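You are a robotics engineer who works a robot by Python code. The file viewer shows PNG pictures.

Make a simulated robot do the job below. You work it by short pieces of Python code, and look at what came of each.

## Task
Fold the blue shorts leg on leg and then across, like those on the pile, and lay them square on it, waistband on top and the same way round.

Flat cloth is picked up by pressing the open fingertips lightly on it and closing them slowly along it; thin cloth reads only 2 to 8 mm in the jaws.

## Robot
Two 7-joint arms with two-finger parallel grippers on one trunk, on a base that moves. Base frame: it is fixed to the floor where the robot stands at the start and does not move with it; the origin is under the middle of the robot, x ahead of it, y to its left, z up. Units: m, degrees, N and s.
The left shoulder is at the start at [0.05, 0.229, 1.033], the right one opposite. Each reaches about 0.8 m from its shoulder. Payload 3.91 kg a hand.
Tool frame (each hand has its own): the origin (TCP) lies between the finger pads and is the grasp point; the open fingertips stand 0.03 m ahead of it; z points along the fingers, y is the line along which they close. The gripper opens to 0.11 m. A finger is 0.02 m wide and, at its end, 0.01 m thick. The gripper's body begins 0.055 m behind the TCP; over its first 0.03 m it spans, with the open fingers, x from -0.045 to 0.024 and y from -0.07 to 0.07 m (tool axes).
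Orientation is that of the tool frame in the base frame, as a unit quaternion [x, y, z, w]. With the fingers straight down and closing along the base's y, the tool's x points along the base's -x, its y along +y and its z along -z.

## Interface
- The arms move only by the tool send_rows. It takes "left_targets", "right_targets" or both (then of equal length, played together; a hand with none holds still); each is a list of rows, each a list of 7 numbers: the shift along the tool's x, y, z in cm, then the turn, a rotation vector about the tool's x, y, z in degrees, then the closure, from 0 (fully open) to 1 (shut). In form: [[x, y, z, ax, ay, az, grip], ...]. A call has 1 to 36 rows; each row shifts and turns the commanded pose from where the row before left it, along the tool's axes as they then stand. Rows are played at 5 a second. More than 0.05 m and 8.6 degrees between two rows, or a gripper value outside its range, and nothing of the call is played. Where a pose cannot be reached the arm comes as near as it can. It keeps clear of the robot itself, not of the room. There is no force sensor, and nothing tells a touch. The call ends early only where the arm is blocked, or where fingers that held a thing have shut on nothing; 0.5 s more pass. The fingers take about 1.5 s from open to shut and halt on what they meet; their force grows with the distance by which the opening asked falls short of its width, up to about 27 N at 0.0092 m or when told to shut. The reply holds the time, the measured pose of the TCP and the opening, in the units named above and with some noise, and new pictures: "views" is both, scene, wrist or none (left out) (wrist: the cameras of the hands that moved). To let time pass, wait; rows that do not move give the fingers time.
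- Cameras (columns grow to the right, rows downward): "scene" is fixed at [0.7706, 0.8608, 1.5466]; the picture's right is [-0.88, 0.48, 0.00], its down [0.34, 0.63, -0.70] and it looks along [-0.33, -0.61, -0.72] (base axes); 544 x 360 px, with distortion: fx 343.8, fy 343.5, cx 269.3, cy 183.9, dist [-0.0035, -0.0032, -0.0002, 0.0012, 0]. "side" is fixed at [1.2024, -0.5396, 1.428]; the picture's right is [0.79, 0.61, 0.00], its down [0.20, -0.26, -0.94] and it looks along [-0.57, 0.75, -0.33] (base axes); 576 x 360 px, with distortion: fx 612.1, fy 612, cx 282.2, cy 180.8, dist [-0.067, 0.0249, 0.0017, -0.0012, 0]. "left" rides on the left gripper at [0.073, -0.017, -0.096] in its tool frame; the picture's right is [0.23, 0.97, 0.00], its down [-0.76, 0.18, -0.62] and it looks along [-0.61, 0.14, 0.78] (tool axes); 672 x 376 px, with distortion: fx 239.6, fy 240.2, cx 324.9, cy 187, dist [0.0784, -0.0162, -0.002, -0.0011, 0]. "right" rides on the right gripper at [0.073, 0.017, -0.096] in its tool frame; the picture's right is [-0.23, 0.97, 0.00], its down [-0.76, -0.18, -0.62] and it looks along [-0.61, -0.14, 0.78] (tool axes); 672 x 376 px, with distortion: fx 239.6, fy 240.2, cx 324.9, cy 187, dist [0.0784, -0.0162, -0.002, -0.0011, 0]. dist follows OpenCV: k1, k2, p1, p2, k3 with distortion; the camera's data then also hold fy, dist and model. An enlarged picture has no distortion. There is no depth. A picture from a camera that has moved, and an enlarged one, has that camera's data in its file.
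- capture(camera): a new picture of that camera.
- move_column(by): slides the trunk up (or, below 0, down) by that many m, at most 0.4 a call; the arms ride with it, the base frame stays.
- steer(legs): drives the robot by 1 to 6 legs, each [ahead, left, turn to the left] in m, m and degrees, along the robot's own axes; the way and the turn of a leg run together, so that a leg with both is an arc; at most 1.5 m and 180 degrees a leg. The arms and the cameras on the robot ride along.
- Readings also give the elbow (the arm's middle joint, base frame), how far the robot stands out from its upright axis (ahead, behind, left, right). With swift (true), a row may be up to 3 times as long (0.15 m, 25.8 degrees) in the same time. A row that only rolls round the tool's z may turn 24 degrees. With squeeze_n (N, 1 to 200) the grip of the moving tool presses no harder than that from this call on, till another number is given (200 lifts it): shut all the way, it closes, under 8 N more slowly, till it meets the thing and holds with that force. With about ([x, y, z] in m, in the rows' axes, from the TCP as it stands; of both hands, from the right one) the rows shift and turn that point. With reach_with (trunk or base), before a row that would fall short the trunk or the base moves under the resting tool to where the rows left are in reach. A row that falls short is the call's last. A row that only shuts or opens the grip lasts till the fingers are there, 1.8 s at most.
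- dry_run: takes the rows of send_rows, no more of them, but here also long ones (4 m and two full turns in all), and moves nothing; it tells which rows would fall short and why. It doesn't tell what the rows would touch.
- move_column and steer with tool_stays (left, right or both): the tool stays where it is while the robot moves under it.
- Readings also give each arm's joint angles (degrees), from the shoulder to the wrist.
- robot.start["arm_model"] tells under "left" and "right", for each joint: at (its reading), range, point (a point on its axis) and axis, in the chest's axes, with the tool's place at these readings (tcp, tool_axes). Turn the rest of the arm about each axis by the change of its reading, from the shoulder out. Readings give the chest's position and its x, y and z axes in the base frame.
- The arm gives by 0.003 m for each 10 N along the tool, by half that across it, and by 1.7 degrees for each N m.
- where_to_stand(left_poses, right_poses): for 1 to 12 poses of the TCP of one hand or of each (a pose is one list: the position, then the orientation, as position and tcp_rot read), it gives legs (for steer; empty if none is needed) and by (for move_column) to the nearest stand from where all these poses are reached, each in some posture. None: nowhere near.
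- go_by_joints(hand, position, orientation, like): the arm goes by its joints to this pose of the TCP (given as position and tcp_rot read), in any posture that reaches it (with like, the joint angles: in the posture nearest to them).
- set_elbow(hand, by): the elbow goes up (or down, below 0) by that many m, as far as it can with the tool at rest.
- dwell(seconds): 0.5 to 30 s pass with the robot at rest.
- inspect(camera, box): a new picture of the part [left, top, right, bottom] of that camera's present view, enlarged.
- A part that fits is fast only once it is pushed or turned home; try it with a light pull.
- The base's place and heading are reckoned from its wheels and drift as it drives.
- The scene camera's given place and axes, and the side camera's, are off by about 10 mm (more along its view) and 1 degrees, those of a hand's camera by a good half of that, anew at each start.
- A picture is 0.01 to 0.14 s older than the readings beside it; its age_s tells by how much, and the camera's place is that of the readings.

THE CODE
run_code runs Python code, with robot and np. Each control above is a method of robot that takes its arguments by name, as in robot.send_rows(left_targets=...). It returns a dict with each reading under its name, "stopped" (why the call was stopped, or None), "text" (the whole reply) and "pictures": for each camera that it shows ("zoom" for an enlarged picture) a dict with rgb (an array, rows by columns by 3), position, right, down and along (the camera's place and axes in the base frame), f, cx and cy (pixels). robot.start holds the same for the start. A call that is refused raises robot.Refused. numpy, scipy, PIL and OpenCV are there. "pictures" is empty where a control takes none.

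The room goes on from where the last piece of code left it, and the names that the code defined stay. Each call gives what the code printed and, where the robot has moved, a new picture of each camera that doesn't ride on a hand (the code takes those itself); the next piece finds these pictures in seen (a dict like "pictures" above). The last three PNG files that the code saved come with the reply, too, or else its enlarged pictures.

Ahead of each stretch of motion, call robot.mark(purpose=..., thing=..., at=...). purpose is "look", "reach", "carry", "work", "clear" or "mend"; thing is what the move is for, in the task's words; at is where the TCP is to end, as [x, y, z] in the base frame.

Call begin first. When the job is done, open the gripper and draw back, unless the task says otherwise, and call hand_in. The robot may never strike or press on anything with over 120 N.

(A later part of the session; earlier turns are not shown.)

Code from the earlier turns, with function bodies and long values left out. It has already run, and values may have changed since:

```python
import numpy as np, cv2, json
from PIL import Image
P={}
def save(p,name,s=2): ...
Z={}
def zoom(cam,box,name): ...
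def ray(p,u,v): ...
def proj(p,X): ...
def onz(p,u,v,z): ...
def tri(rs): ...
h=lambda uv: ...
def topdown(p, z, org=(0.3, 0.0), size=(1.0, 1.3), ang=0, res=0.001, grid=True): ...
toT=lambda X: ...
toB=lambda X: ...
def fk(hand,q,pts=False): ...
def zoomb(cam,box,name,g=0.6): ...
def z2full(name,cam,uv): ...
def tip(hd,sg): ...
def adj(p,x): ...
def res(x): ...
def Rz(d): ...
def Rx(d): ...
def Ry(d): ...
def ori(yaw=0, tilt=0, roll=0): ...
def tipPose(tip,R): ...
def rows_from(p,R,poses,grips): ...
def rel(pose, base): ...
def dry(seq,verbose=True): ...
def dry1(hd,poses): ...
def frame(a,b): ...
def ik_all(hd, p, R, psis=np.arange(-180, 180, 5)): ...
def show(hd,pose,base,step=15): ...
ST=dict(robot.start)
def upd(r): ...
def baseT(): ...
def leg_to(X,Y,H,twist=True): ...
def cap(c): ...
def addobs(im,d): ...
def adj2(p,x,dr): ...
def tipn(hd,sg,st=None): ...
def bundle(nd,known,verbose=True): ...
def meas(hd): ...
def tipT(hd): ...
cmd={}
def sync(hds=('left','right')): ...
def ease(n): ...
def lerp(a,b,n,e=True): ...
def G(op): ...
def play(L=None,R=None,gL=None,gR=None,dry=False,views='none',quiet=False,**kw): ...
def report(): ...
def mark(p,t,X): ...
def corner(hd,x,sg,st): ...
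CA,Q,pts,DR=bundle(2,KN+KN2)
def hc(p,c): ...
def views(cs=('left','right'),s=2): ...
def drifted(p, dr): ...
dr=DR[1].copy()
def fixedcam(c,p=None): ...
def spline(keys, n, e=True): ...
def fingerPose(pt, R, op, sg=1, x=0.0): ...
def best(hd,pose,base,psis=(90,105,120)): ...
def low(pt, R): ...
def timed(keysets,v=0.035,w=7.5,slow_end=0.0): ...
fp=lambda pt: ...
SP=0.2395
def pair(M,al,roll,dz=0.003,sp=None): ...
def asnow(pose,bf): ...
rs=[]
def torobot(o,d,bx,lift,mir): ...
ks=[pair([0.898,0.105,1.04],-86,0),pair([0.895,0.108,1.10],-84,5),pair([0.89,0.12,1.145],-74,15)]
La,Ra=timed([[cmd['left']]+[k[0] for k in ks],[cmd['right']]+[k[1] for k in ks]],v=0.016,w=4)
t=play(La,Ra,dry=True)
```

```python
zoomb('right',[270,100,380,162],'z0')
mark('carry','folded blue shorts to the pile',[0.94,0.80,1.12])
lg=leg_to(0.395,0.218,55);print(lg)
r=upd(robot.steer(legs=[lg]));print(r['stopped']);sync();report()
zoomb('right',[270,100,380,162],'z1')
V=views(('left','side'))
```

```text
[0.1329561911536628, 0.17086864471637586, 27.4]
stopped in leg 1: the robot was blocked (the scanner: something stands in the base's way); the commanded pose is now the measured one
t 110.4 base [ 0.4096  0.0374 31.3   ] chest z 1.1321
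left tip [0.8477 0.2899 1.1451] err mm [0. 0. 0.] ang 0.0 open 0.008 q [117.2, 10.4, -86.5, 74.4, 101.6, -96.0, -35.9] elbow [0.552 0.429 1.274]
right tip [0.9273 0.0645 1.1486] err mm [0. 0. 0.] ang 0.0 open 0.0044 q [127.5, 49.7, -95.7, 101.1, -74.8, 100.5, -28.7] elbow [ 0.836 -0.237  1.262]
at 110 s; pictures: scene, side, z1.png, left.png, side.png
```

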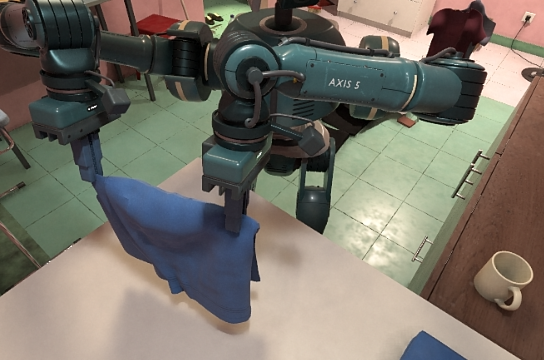

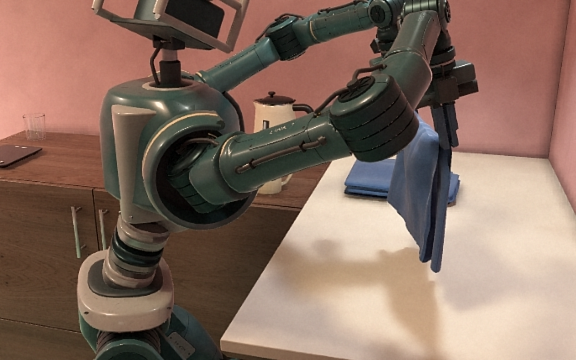

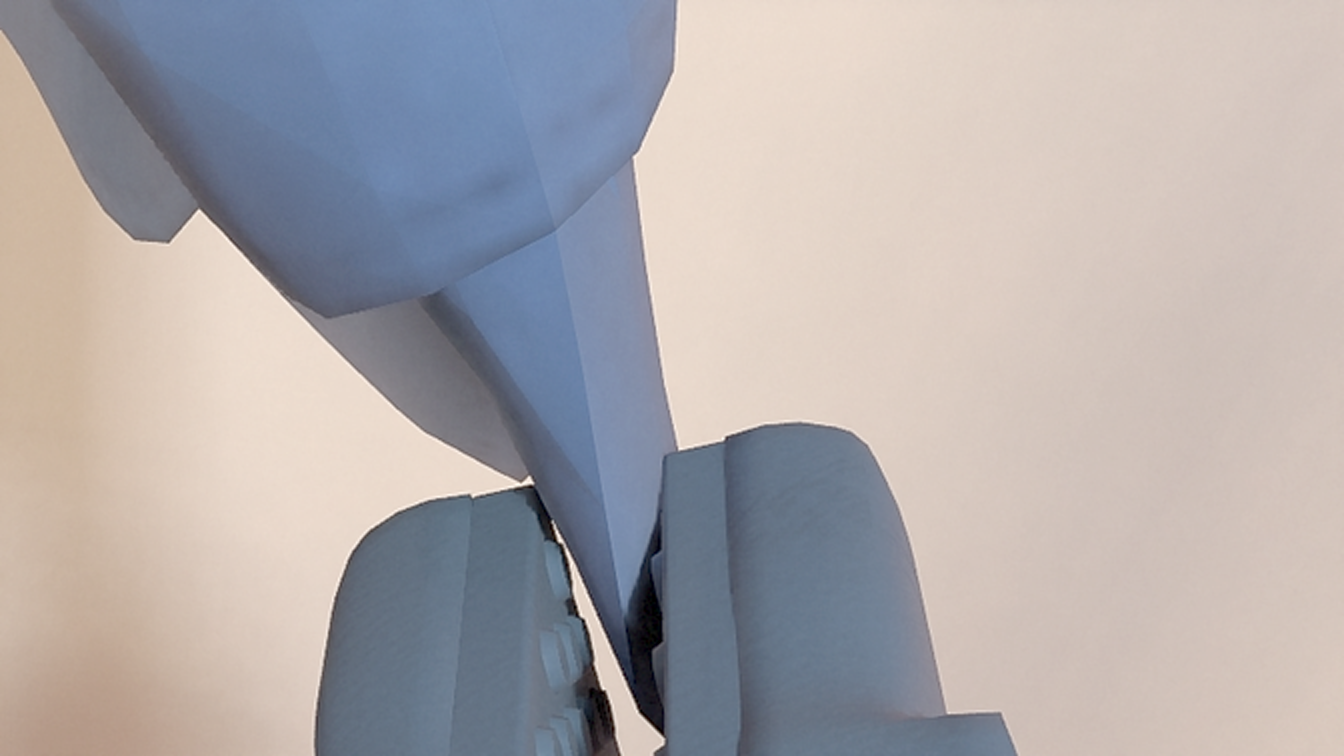

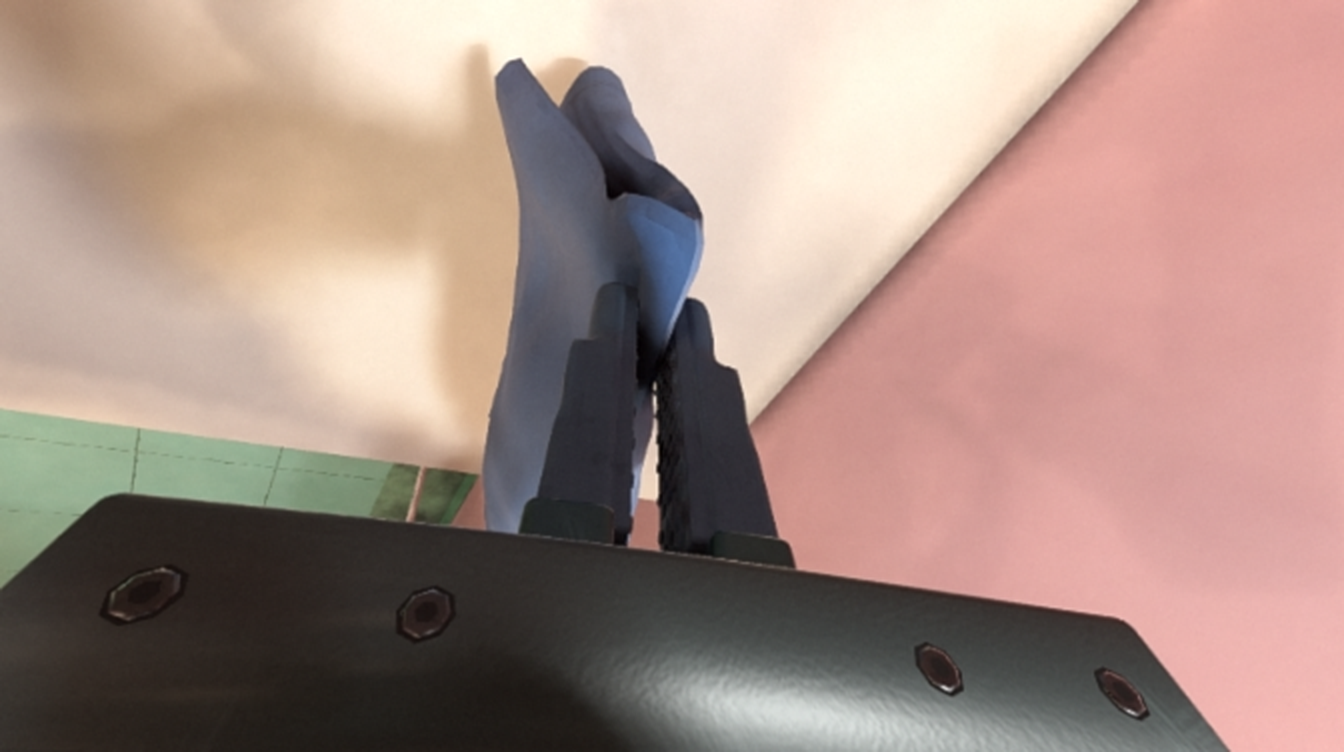

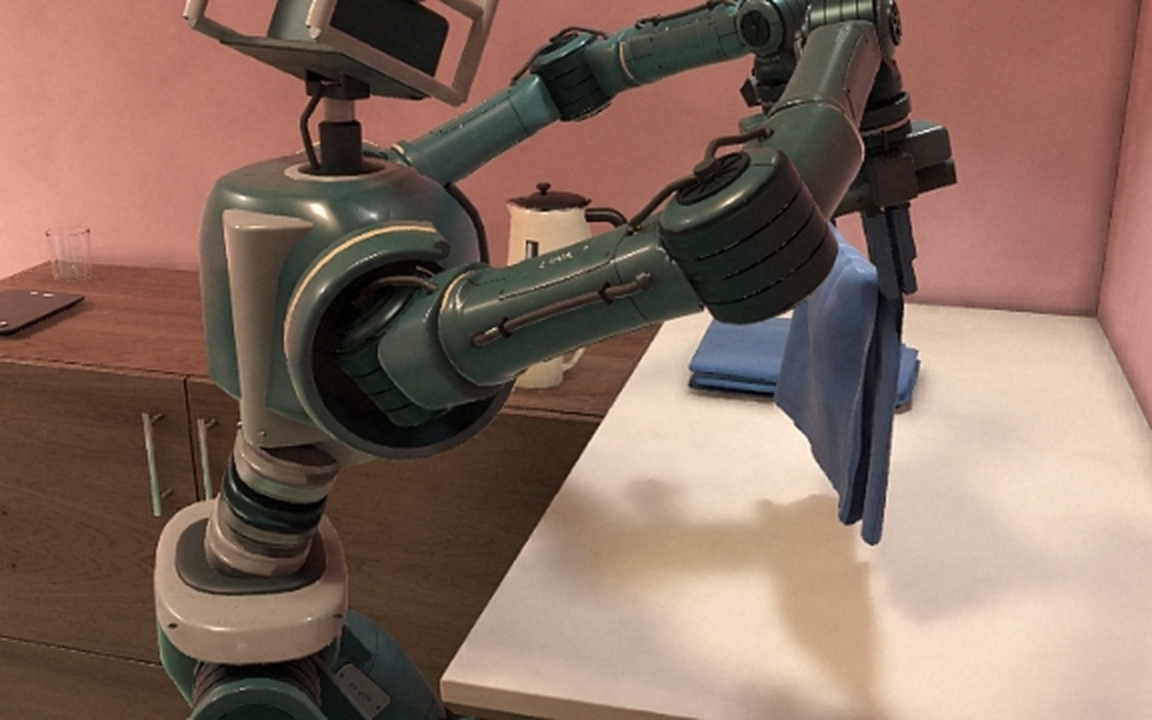

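```python
def pair2(M,al,roll,tl=0,tr=0,dz=0.003,sp=None):
    sp=sp or SP;d=Rz(al)@[sp/2,0,0];M=np.array(M,float)
    return tipPose(M-d,ori(al,tl,roll)),tipPose(M+d+[0,0,dz],ori(al+2,tr,roll))
for X,Y,hdg,tl,tr in((0.365,0.215,55,0,0),(0.365,0.215,55,5,12),(0.36,0.21,52,8,18),(0.35,0.20,55,8,18),(0.385,0.22,48,8,15)):
    b4=(X,Y,hdg,0.10);print('==',b4,tl,tr)
    seq=[pair2([0.80,0.70,1.145],-20,45,tl/2,tr/2),pair2([0.82,0.81,1.125],0,68,tl,tr),pair2([0.82,0.80,1.08],0,68,tl,tr),pair2([0.82,0.71,0.99],0,62,tl/2,tr/2),pair2([0.82,0.605,0.905],0,55,0,0)]
    for i in(1,4):print('  L',best('left',seq[i][0],b4,(75,105,135)));print('  R',best('right',seq[i][1],b4,(75,105,135)))
    print(play([asnow(s[0],b4) for s in seq],[asnow(s[1],b4) for s in seq],dry=True)[:330])
```

```text
== (0.365, 0.215, 55, 0.1) 0 0
  L d=0.545 75:[89, -2, -73, 61, 11, -102, -11] | 105:[104, -1, -99, 61, 39, -95, 3] | 135:[118, -7, -124, 61, 65, -83, 13]
  R d=0.610 
  L d=0.506 105:[90, -15, -109, 76, 50, -105, 36]
  R d=0.483 75:[58, 53, -60, 83, -93, 38, -110] | 105:[91, 55, -110, 83, -62, 18, -119]
every row is in reach
== (0.365, 0.215, 55, 0.1) 5 12
  L d=0.528 75:[89, 2, -73, 68, 12, -100, -11] | 105:[105, 3, -99, 68, 39, -92, 5] | 135:[120, -3, -124, 68, 63, -79, 15]
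  R d=0.585 75:[92, 18, -74, 41, -98, 34, -98] | 105:[103, 18, -106, 41, -68, 23, -101] | 135:[112, 13, -136, 41, -18, 16, -124]
  L d=0.506 105:[90, -15, -109, 76, 50, -105, 36]
  R d=0.483 75:[58, 53, -60, 83, -93, 38, -110] | 105:[91, 55, -110, 83, -62, 18, -119]
every row is in reach
== (0.36, 0.21, 52, 0.1) 8 18
  L d=0.514 75:[88, 8, -73, 73, 13, -99, -10] | 105:[106, 9, -100, 73, 39, -91, 6] | 135:[122, 2, -126, 73, 62, -77, 18]
  R d=0.596 75:[93, 9, -74, 33, -107, 32, -92] | 105:[101, 9, -104, 33, -79, 23, -91] | 135:[108, 5, -134, 33, -38, 16, -105]
  L d=0.502 105:[90, -12, -109, 77, 51, -106, 37] | 135:[106, -20, -128, 77, 75, -89, 46]
  R d=0.500 75:[63, 47, -64, 78, -90, 38, -113] | 105:[90, 48, -109, 78, -57, 20, -124] | 135:[110, 37, -146, 78, 31, 15, 169]
every row is in reach
== (0.35, 0.2, 55, 0.1) 8 18
  L d=0.538 75:[89, 1, -73, 64, 13, -93, -11] | 105:[105, 3, -99, 64, 39, -86, 3] | 135:[119, -3, -125, 64, 62, -74, 13]
  R d=0.598 75:[93, 12, -74, 32, -105, 32, -94] | 105:[101, 12, -105, 32, -76, 24, -94] | 135:[108, 8, -135, 32, -35, 17, -108]
  L d=0.522 75:[72, -13, -88, 70, 20, -113, 18] | 105:[89, -16, -109, 70, 49, -103, 33]
  R d=0.503 75:[61, 50, -62, 77, -89, 38, -115] | 105:[90, 51, -109, 77, -55, 20, -127]
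every row is in reach
== (0.385, 0.22, 48, 0.1) 8 15
  L d=0.471 75:[87, 18, -72, 87, 14, -106, -9] | 105:[108, 19, -101, 87, 39, -97, 10] | 135:[127, 11, -128, 87, 61, -81, 23]
  R d=0.595 75:[93, 5, -74, 34, -103, 33, -95] | 105:[101, 5, -103, 34, -74, 24, -95] | 135:[109, 1, -133, 34, -31, 16, -111]
  L d=0.464 105:[91, -4, -109, 89, 53, -111, 44] | 135:[109, -14, -128, 89, 76, -92, 54]
  R d=0.490 75:[64, 44, -67, 81, -94, 37, -108] | 105:[91, 44, -109, 81, -65, 18, -115] | 135:[110, 33, -145, 81, 37, 12, 164]
every row is in reach
at 110 s; pictures: scene, side
```

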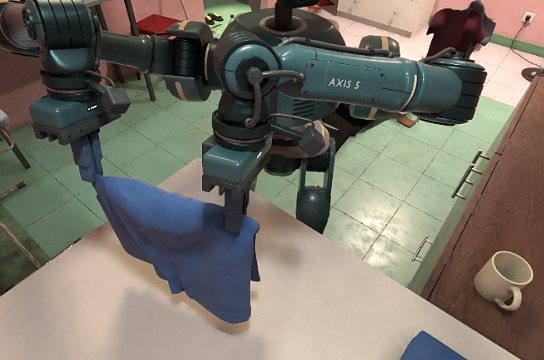

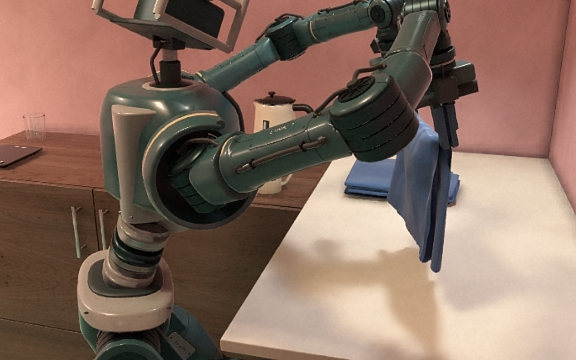

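```python
def legs_via(ws):
    b=baseT();out=[]
    for X,Y,H in ws:
        d=Rz(b[2])[:2,:2].T@np.array([X-b[0],Y-b[1]]);th=np.radians(H-b[2])
        if abs(th)>1e-3:
            Vm=np.array([[np.sin(th),-(1-np.cos(th))],[1-np.cos(th),np.sin(th)]])/th;d=np.linalg.solve(Vm,d)
        out.append([float(d[0]),float(d[1]),float(H-b[2])]);b=np.array([X,Y,H])
    return out
mark('carry','folded blue shorts to the pile',[0.94,0.80,1.12])
lg=legs_via([(0.36,0.11,35),(0.362,0.22,55)]);print(lg)
r=upd(robot.steer(legs=lg));print(r['stopped']);sync();report()
V=views(('left','right','side'))
```

```text
[[-0.001835147820654836, 0.087960188004345, 3.700000000000003], [0.07959946749791201, 0.07675662937298662, 20.0]]
None
t 112.8 base [ 0.3641  0.2199 55.2   ] chest z 1.1323
left tip [0.6589 0.6334 1.1445] err mm [0. 0. 0.] ang 0.0 open 0.0076 q [117.1, 10.5, -86.5, 74.5, 101.6, -95.9, -35.9] elbow [0.333 0.64  1.274]
right tip [0.8227 0.4594 1.1483] err mm [0. 0. 0.] ang 0.0 open 0.0044 q [127.5, 49.6, -95.7, 101.0, -74.8, 100.6, -28.7] elbow [0.863 0.144 1.262]
at 114 s; pictures: scene, side, left.png, right.png, side.png
```

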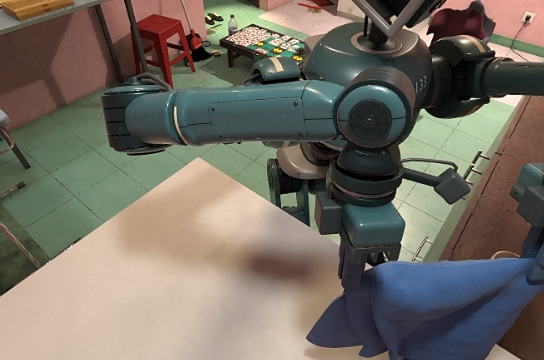

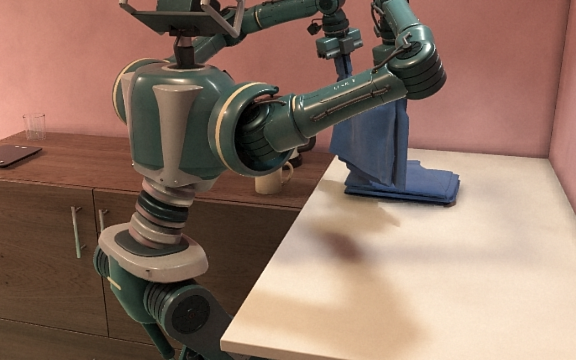

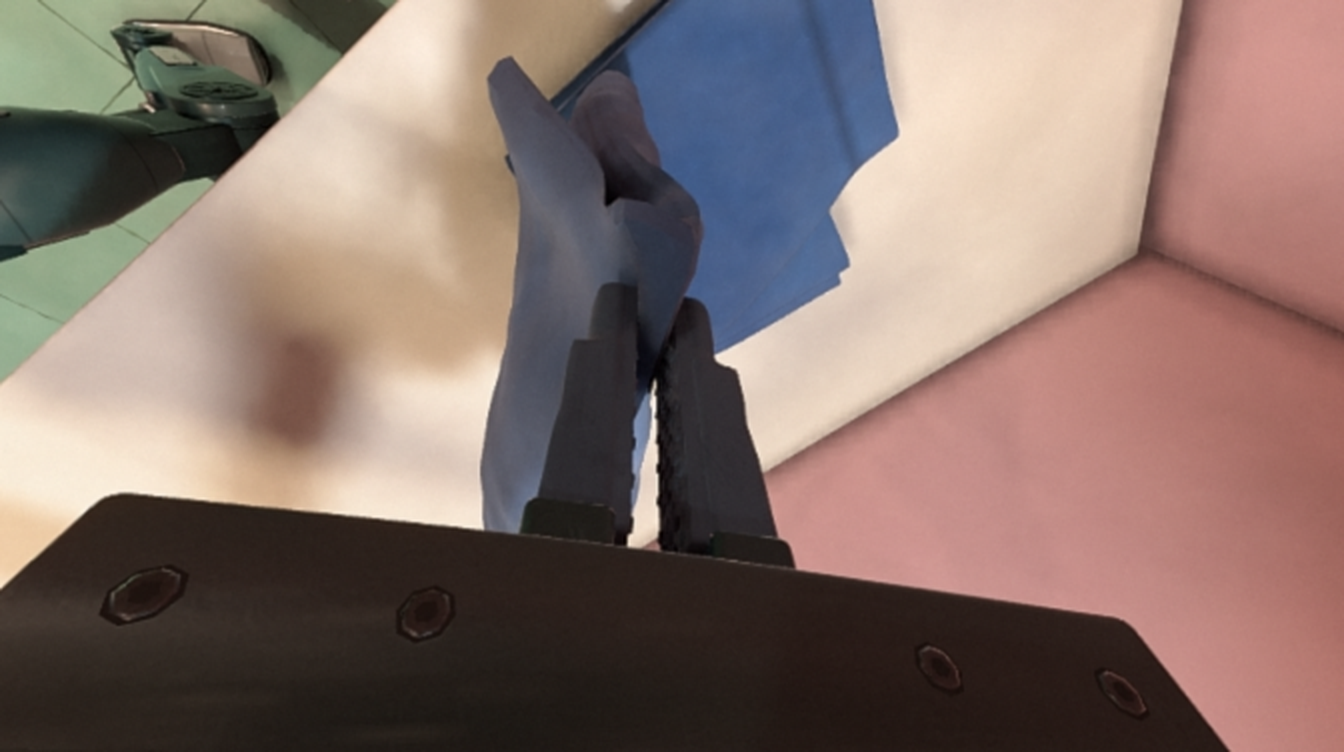

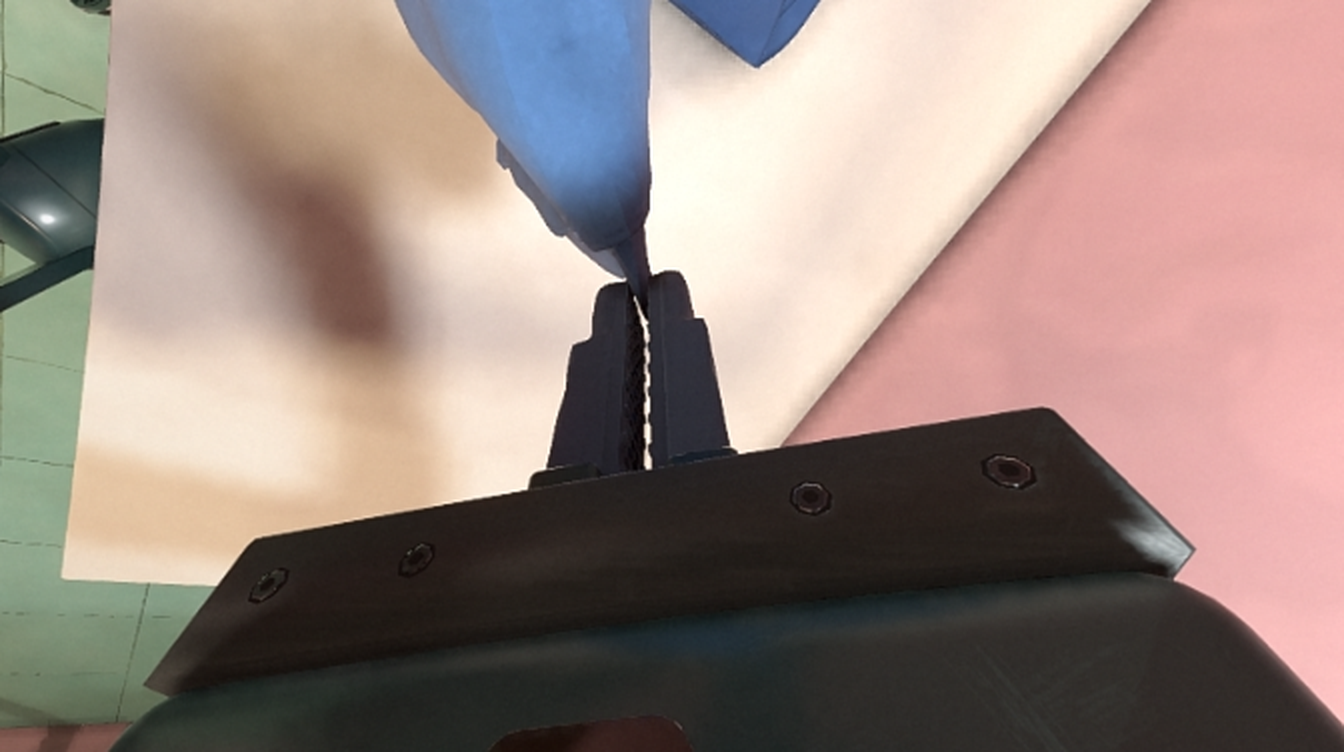

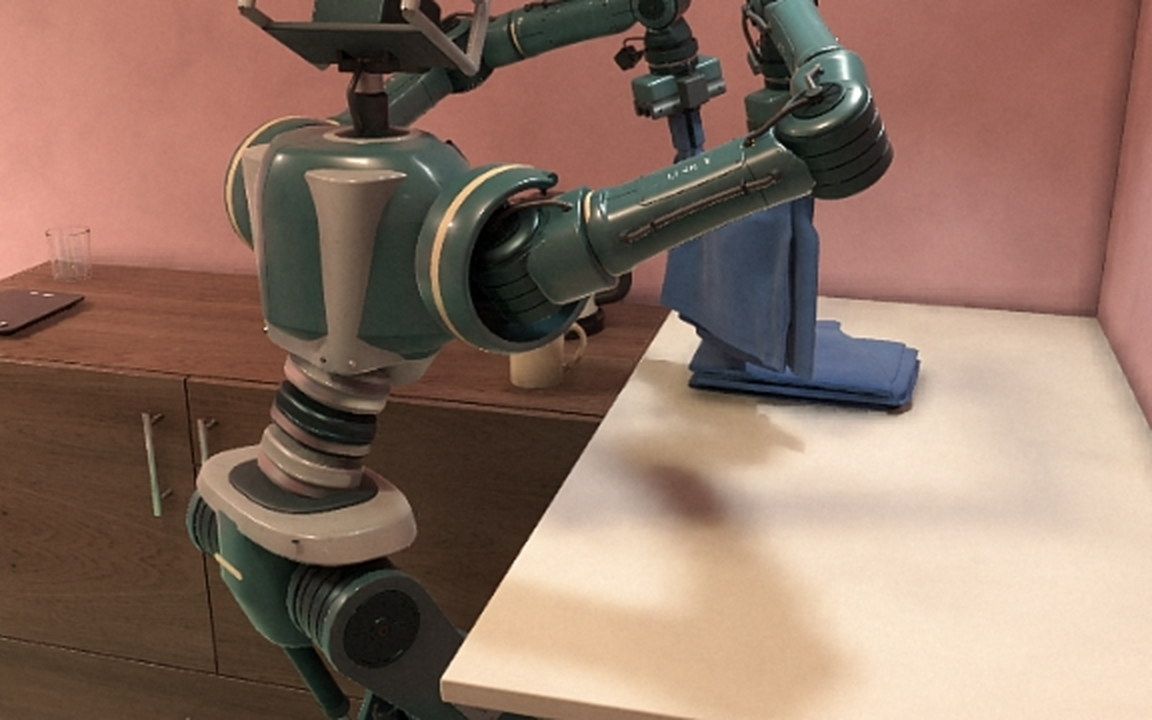

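```python
pl=hc(V['left'],'left');pr_=hc(V['right'],'right')
dzz=0.002
for nm,p,uv in [('Pw',pl,(898,136)),('Ph',pl,(850,265)),('Ph2',pl,(840,282)),('T',pr_,(62,577))]:
    print(nm,toT(onz(p,*h(uv),pts[nm][2]+dzz)),'map',toT(pts[nm]))
print('near fold corner',toT(onz(pl,*h((507,163)),0.86)),'far fold corner',toT(onz(pr_,*h((758,67)),0.87)))
a=topdown(pl,0.88,org=(0.55,0.45),size=(0.5,0.5),ang=22,res=0.0008)
b_=topdown(pr_,0.875,org=(0.55,0.45),size=(0.5,0.5),ang=22,res=0.0008)
Image.fromarray(np.hstack([a,b_])).save('a.png')
zoomb('side',[300,60,470,210],'z1');zoomb('scene',[290,220,544,360],'z2')
print((proj(drifted(hc(V['side'],'side'),dr),[tipn('left',-1),tipn('left',1)])+.5)*2-.5)
```

```text
Pw [0.8522 0.8413 0.8802] map [0.8366 0.8405 0.8782]
Ph [0.9464 0.7745 0.8796] map [0.9317 0.7752 0.8776]
Ph2 [0.9631 0.7615 0.8754] map [0.9499 0.7597 0.8734]
T [ 0.5912 -0.124   0.84  ] map [ 0.5754 -0.1252  0.838 ]
near fold corner [0.6824 0.5767 0.86  ] far fold corner [0.9392 0.5798 0.87  ]
[[687.959  165.1524]
 [699.0958 160.6039]]
at 116 s; pictures: a.png, z1.png, z2.png
```

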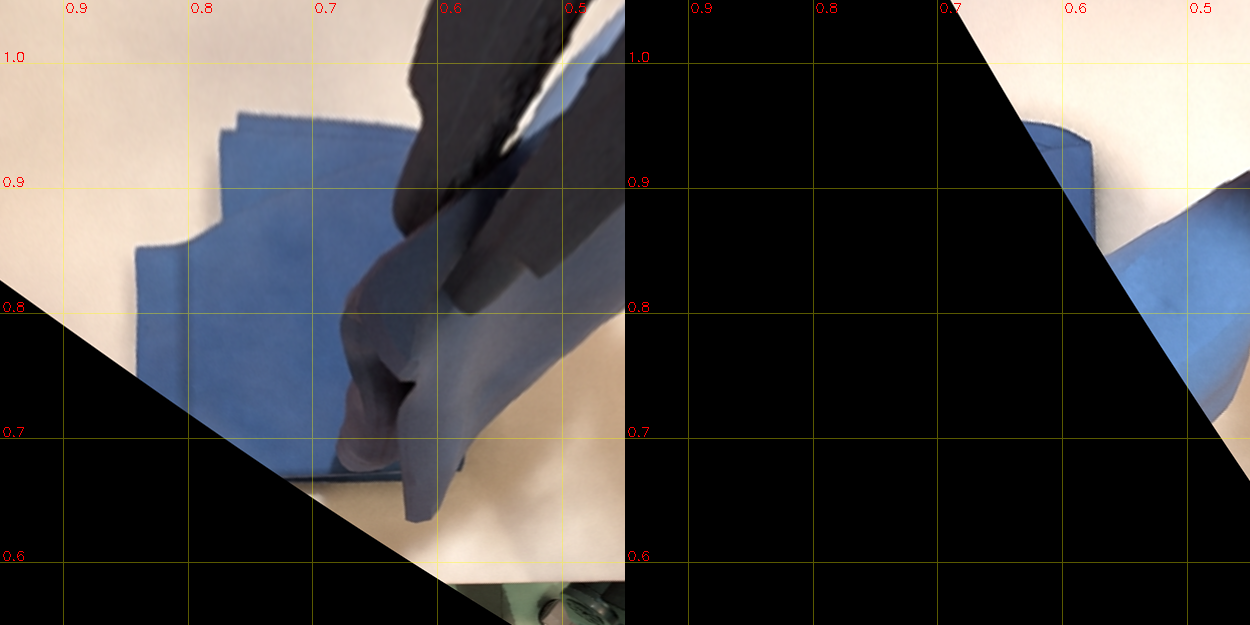

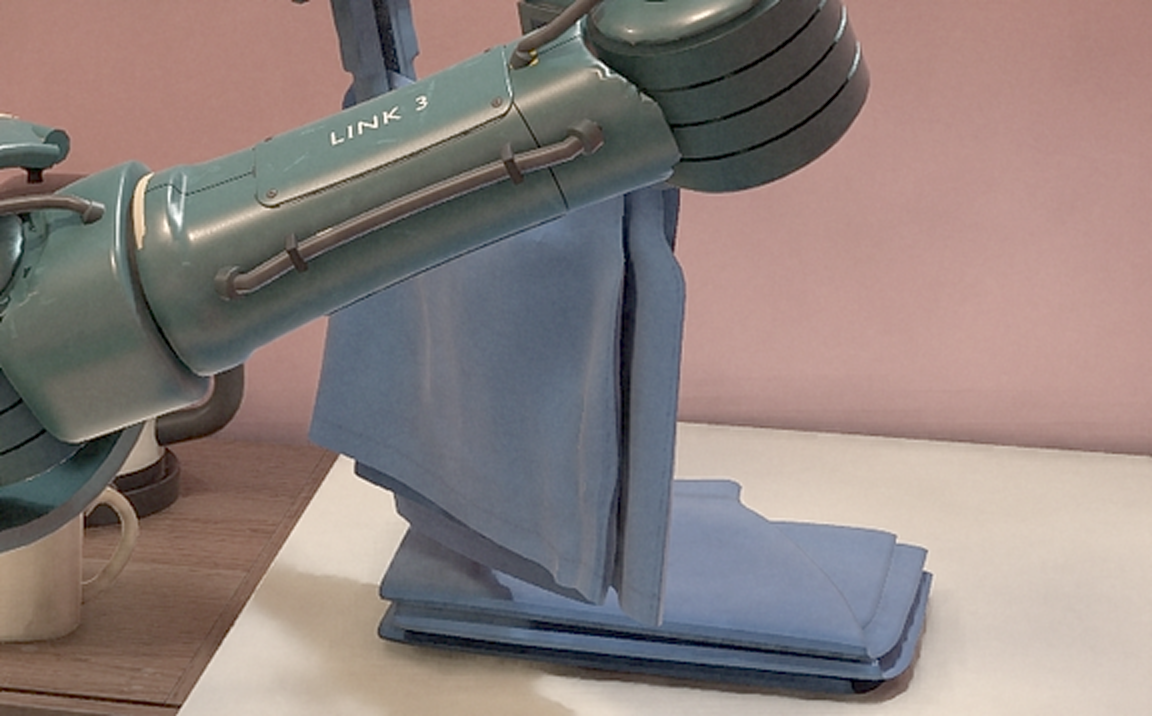

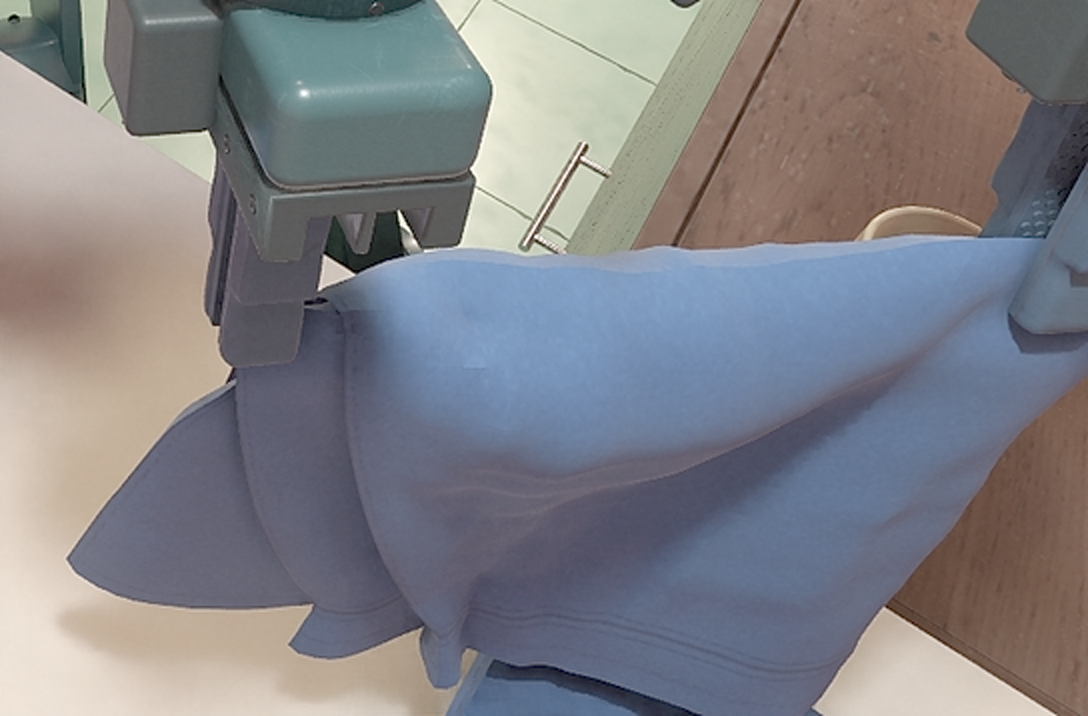

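```python
dr=np.r_[toB([-0.0148,-0.001,0])[:2],0.0]
def hang(p,uv,off):
    a=tipT('left');b_=tipT('right');u=(b_-a)*[1,1,0];u/=np.linalg.norm(u);nrm=np.array([-u[1],u[0],0])
    o,d=ray(p,*h(uv));o=toT(o);d=toT(d);s=((a+off*nrm-o)@nrm)/(d@nrm);X=o+s*d
    return np.round([(X-a)@u,X[2]-a[2]],3)
p1=drifted(hc(Z['z1'],'side'),dr);p2=drifted(hc(Z['z2'],'scene'),dr)
for nm,uv,off in [('outer-layer hem inner',(311,440),-0.025),('inner-layer hem inner',(357,474),-0.015),('outer-layer hem outer',(600,602),-0.025),('inner-layer hem outer',(658,625),-0.01)]:print(nm,hang(p1,uv,off))
for nm,uv,off in [('inner hem outer',(68,558),-0.01),('inner waist corner',(292,648),0.005),('outer waist corner',(432,686),0.03),('waist mid',(640,705),0.025),('outer ridge end',(340,310),0.005)]:print(nm,hang(p2,uv,off))
```

```text
outer-layer hem inner [-0.034 -0.197]
inner-layer hem inner [ 0.   -0.21]
outer-layer hem outer [ 0.239 -0.209]
inner-layer hem outer [ 0.267 -0.215]
inner hem outer [ 0.275 -0.193]
inner waist corner [ 0.173 -0.272]
outer waist corner [ 0.129 -0.244]
waist mid [ 0.012 -0.315]
outer ridge end [0.225 0.028]
at 116 s; pictures: none, as the robot has not moved
```

```python
def pair3(M,al,roll,tl=0,tr=0,lead=0.009):
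    # the right tip leads along the fingers' backward direction, since its bite is shallower
    d=Rz(al)@[SP/2,0,0];M=np.array(M,float)
    return tipPose(M-d,ori(al,tl,roll)),tipPose(M+d+[0,0,lead],ori(al+2,tr,roll))
ks=[pair3([0.775,0.64,1.15],-28,33,1,3,0.006),pair3([0.805,0.75,1.15],-8,54,3,9),pair3([0.815,0.815,1.137],0,67,5,14)]
La,Ra=timed([[cmd['left']]+[k[0] for k in ks],[cmd['right']]+[k[1] for k in ks]],v=0.022,w=4.5,slow_end=2);print(len(La))
def lay(y,z,roll,tl,tr,dy,dz,x=0.815):
    return tipPose([x-SP/2,y,z],ori(0,tl,roll)),tipPose([x+SP/2,y+dy,z+dz],ori(2,tr,roll))
kl=[lay(0.785,1.09,66,4,11,-0.002,0.008),lay(0.70,1.015,63,2,5,-0.006,0.005),lay(0.642,0.95,59,0,0,-0.009,0.002),lay(0.614,0.905,55,0,0,-0.01,0)]
t=play(La+[k[0] for k in kl],Ra+[k[1] for k in kl],dry=True);print(t)
if t.startswith('every'):
    mark('carry','folded blue shorts onto the pile',[0.934,0.58,0.92])
    r=play(La,Ra)
    V=views(('left','right'));zoomb('side',[300,60,500,215],'z1')
```

```text
21
every row is in reach
t 121.2 base [ 0.3641  0.2199 55.2   ] chest z 1.1326
left tip [0.6968 0.8132 1.1378] err mm [ 1.5 -1.8  0.7] ang 0.2 open 0.0072 q [116.0, 0.9, -113.2, 68.4, 55.3, -85.4, 10.4] elbow [0.379 0.617 1.261]
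right tip [0.9357 0.8134 1.1467] err mm [ 0.9 -1.6  0.5] ang 0.5 open 0.0044 q [98.1, 18.8, -85.9, 43.5, -94.9, 32.3, -89.8] elbow [0.817 0.328 1.176]
at 122 s; pictures: scene, side, left.png, right.png, z1.png
```

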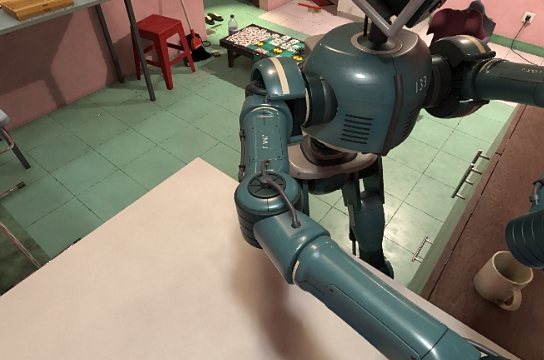

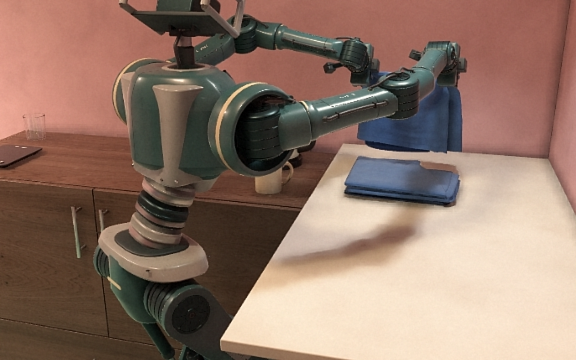

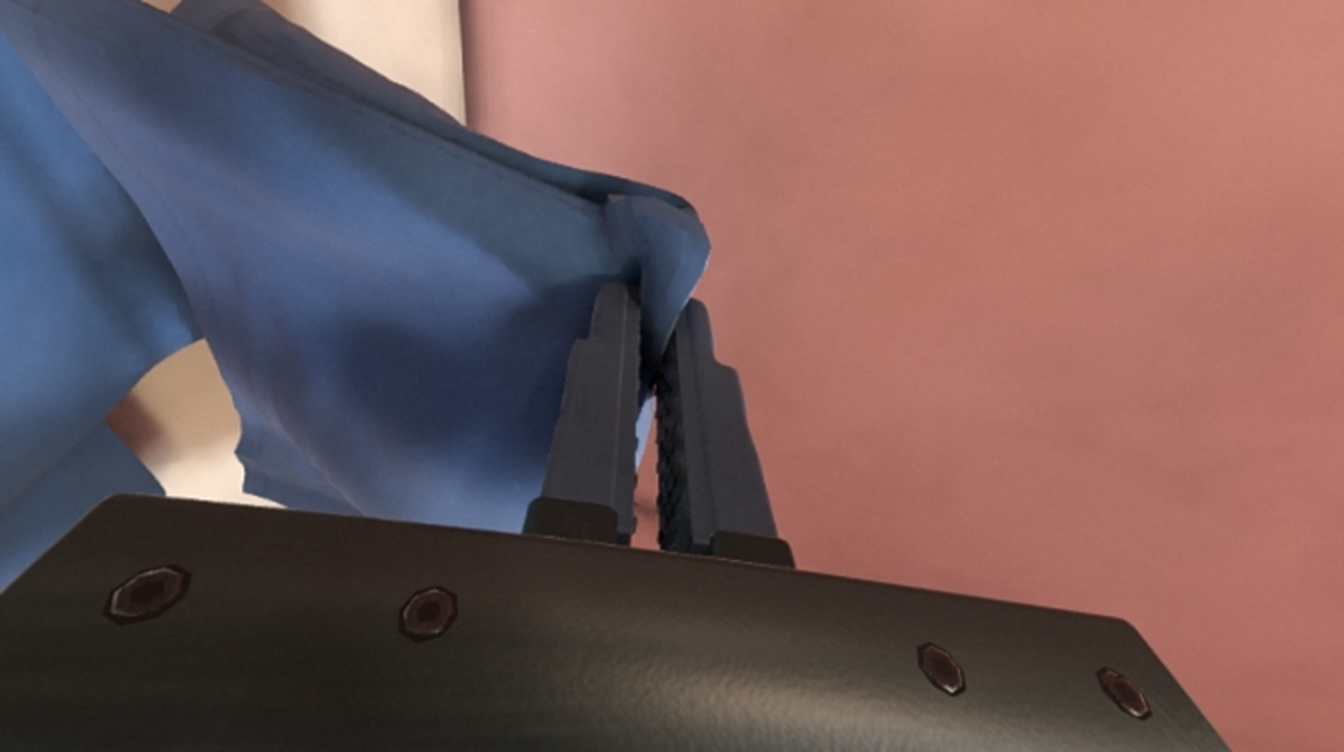

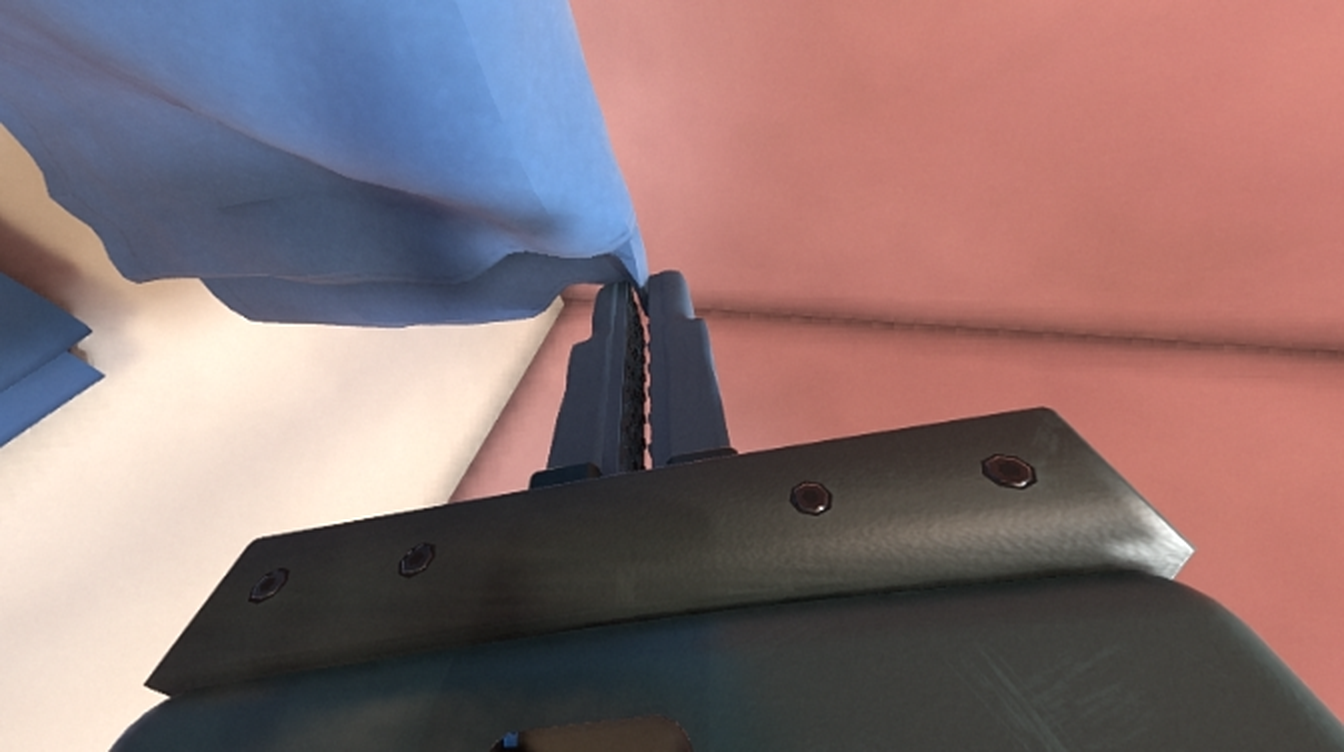

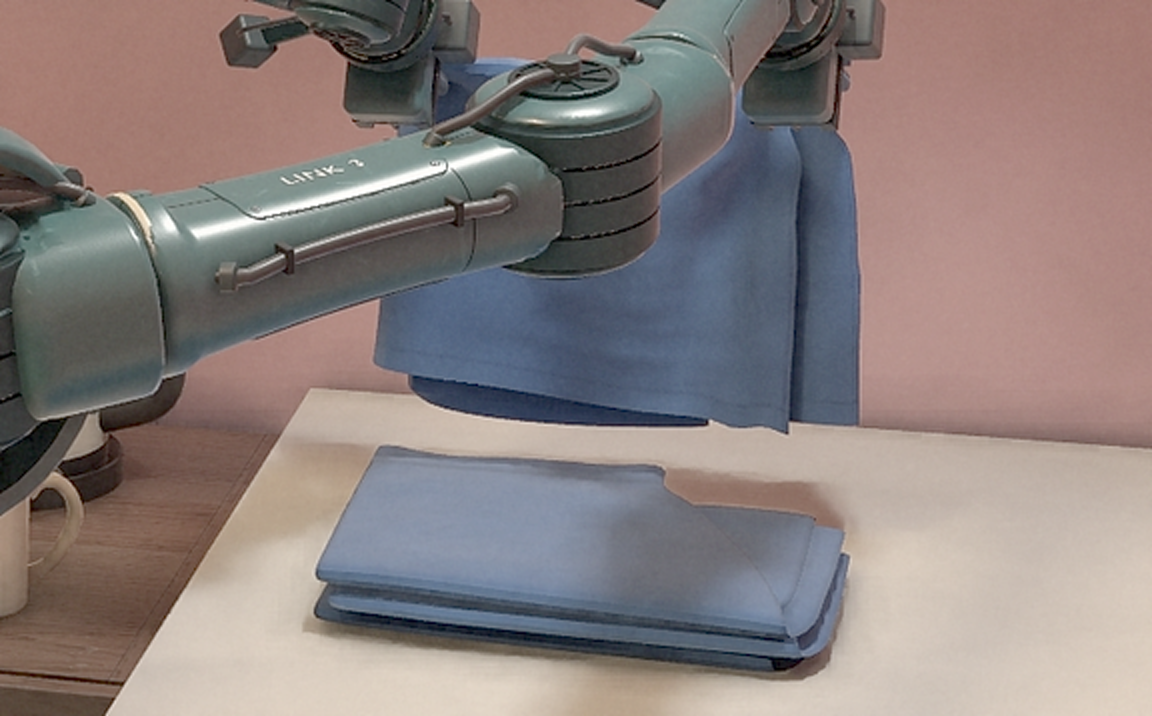

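```python
p1=drifted(hc(Z['z1'],'side'),dr);pr_=hc(V['right'],'right');pl=hc(V['left'],'left')
for nm,a,b_ in [('outer layer hem corner',(788,434),(137,281)),('inner layer hem corner',(860,427),(250,321)),('pile Ph',(815,517),(92,331)),('pile Ph2',(843,529),(104,376))]:
    X,e=tri([ray(p1,*h(a)),ray(pr_,*h(b_))]);print(nm,toT(X),np.round(e,4))
def onY(p,uv,y):
    o,d=ray(p,*h(uv));o=toT(o);d=toT(d);return o+d*(y-o[1])/d[1]
for y in(0.80,0.82,0.84):print(y,'hem inner',onY(p1,(375,362),y),'waist near',onY(p1,(412,392),y+0.02),'waist mid',onY(p1,(560,424),y+0.02),'waist far',onY(p1,(706,425),y+0.02))
```

```text
outer layer hem corner [0.9275 0.7946 0.9234] [0.001 0.001]
inner layer hem corner [0.9679 0.8098 0.9259] [0.0014 0.0014]
pile Ph [0.9482 0.7793 0.876 ] [0.0011 0.0011]
pile Ph2 [0.9654 0.7661 0.8741] [0.0013 0.0013]
0.8 hem inner [0.6672 0.8    0.9487] waist near [0.6891 0.82   0.9249] waist mid [0.785  0.82   0.9109] waist far [0.8761 0.82   0.9175]
0.82 hem inner [0.6642 0.82   0.9432] waist near [0.6864 0.84   0.9192] waist mid [0.7834 0.84   0.905 ] waist far [0.8755 0.84   0.9117]
0.84 hem inner [0.6612 0.84   0.9377] waist near [0.6837 0.86   0.9134] waist mid [0.7818 0.86   0.8991] waist far [0.875  0.86   0.9059]
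at 122 s; pictures: none, as the robot has not moved
```

```python
kl=[lay(0.836,1.118,68,6,17,0,0.009),lay(0.815,1.092,67,5,14,-0.001,0.008),lay(0.76,1.055,65,3,9,-0.003,0.007),lay(0.715,1.02,63,2,6,-0.005,0.005)]
La,Ra=timed([[cmd['left']]+[k[0] for k in kl],[cmd['right']]+[k[1] for k in kl]],v=0.016,w=4);print(len(La))
k2=[lay(0.668,0.975,61,1,2,-0.008,0.003),lay(0.633,0.935,58,0,0,-0.009,0.001),lay(0.614,0.905,55,0,0,-0.01,0)]
t=play(La+[k[0] for k in k2],Ra+[k[1] for k in k2],dry=True);print(t)
if t.startswith('every'):
    r=play(La,Ra)
    V=views(('left','right'));zoomb('side',[320,95,490,215],'z1')
```

```text
15
every row is in reach
t 125.1 base [ 0.3641  0.2199 55.2   ] chest z 1.1346
left tip [0.6955 0.7133 1.0204] err mm [ 0.3 -1.6  0.4] ang 0.1 open 0.0072 q [107.1, -6.2, -113.8, 78.4, 55.5, -97.0, 28.1] elbow [0.417 0.606 1.217]
right tip [0.9351 0.7087 1.0252] err mm [ 0.4 -1.3  0.1] ang 0.3 open 0.0042 q [88.2, 43.1, -89.0, 74.5, -93.6, 26.0, -90.3] elbow [0.879 0.214 1.127]
at 125 s; pictures: scene, side, left.png, right.png, z1.png
```

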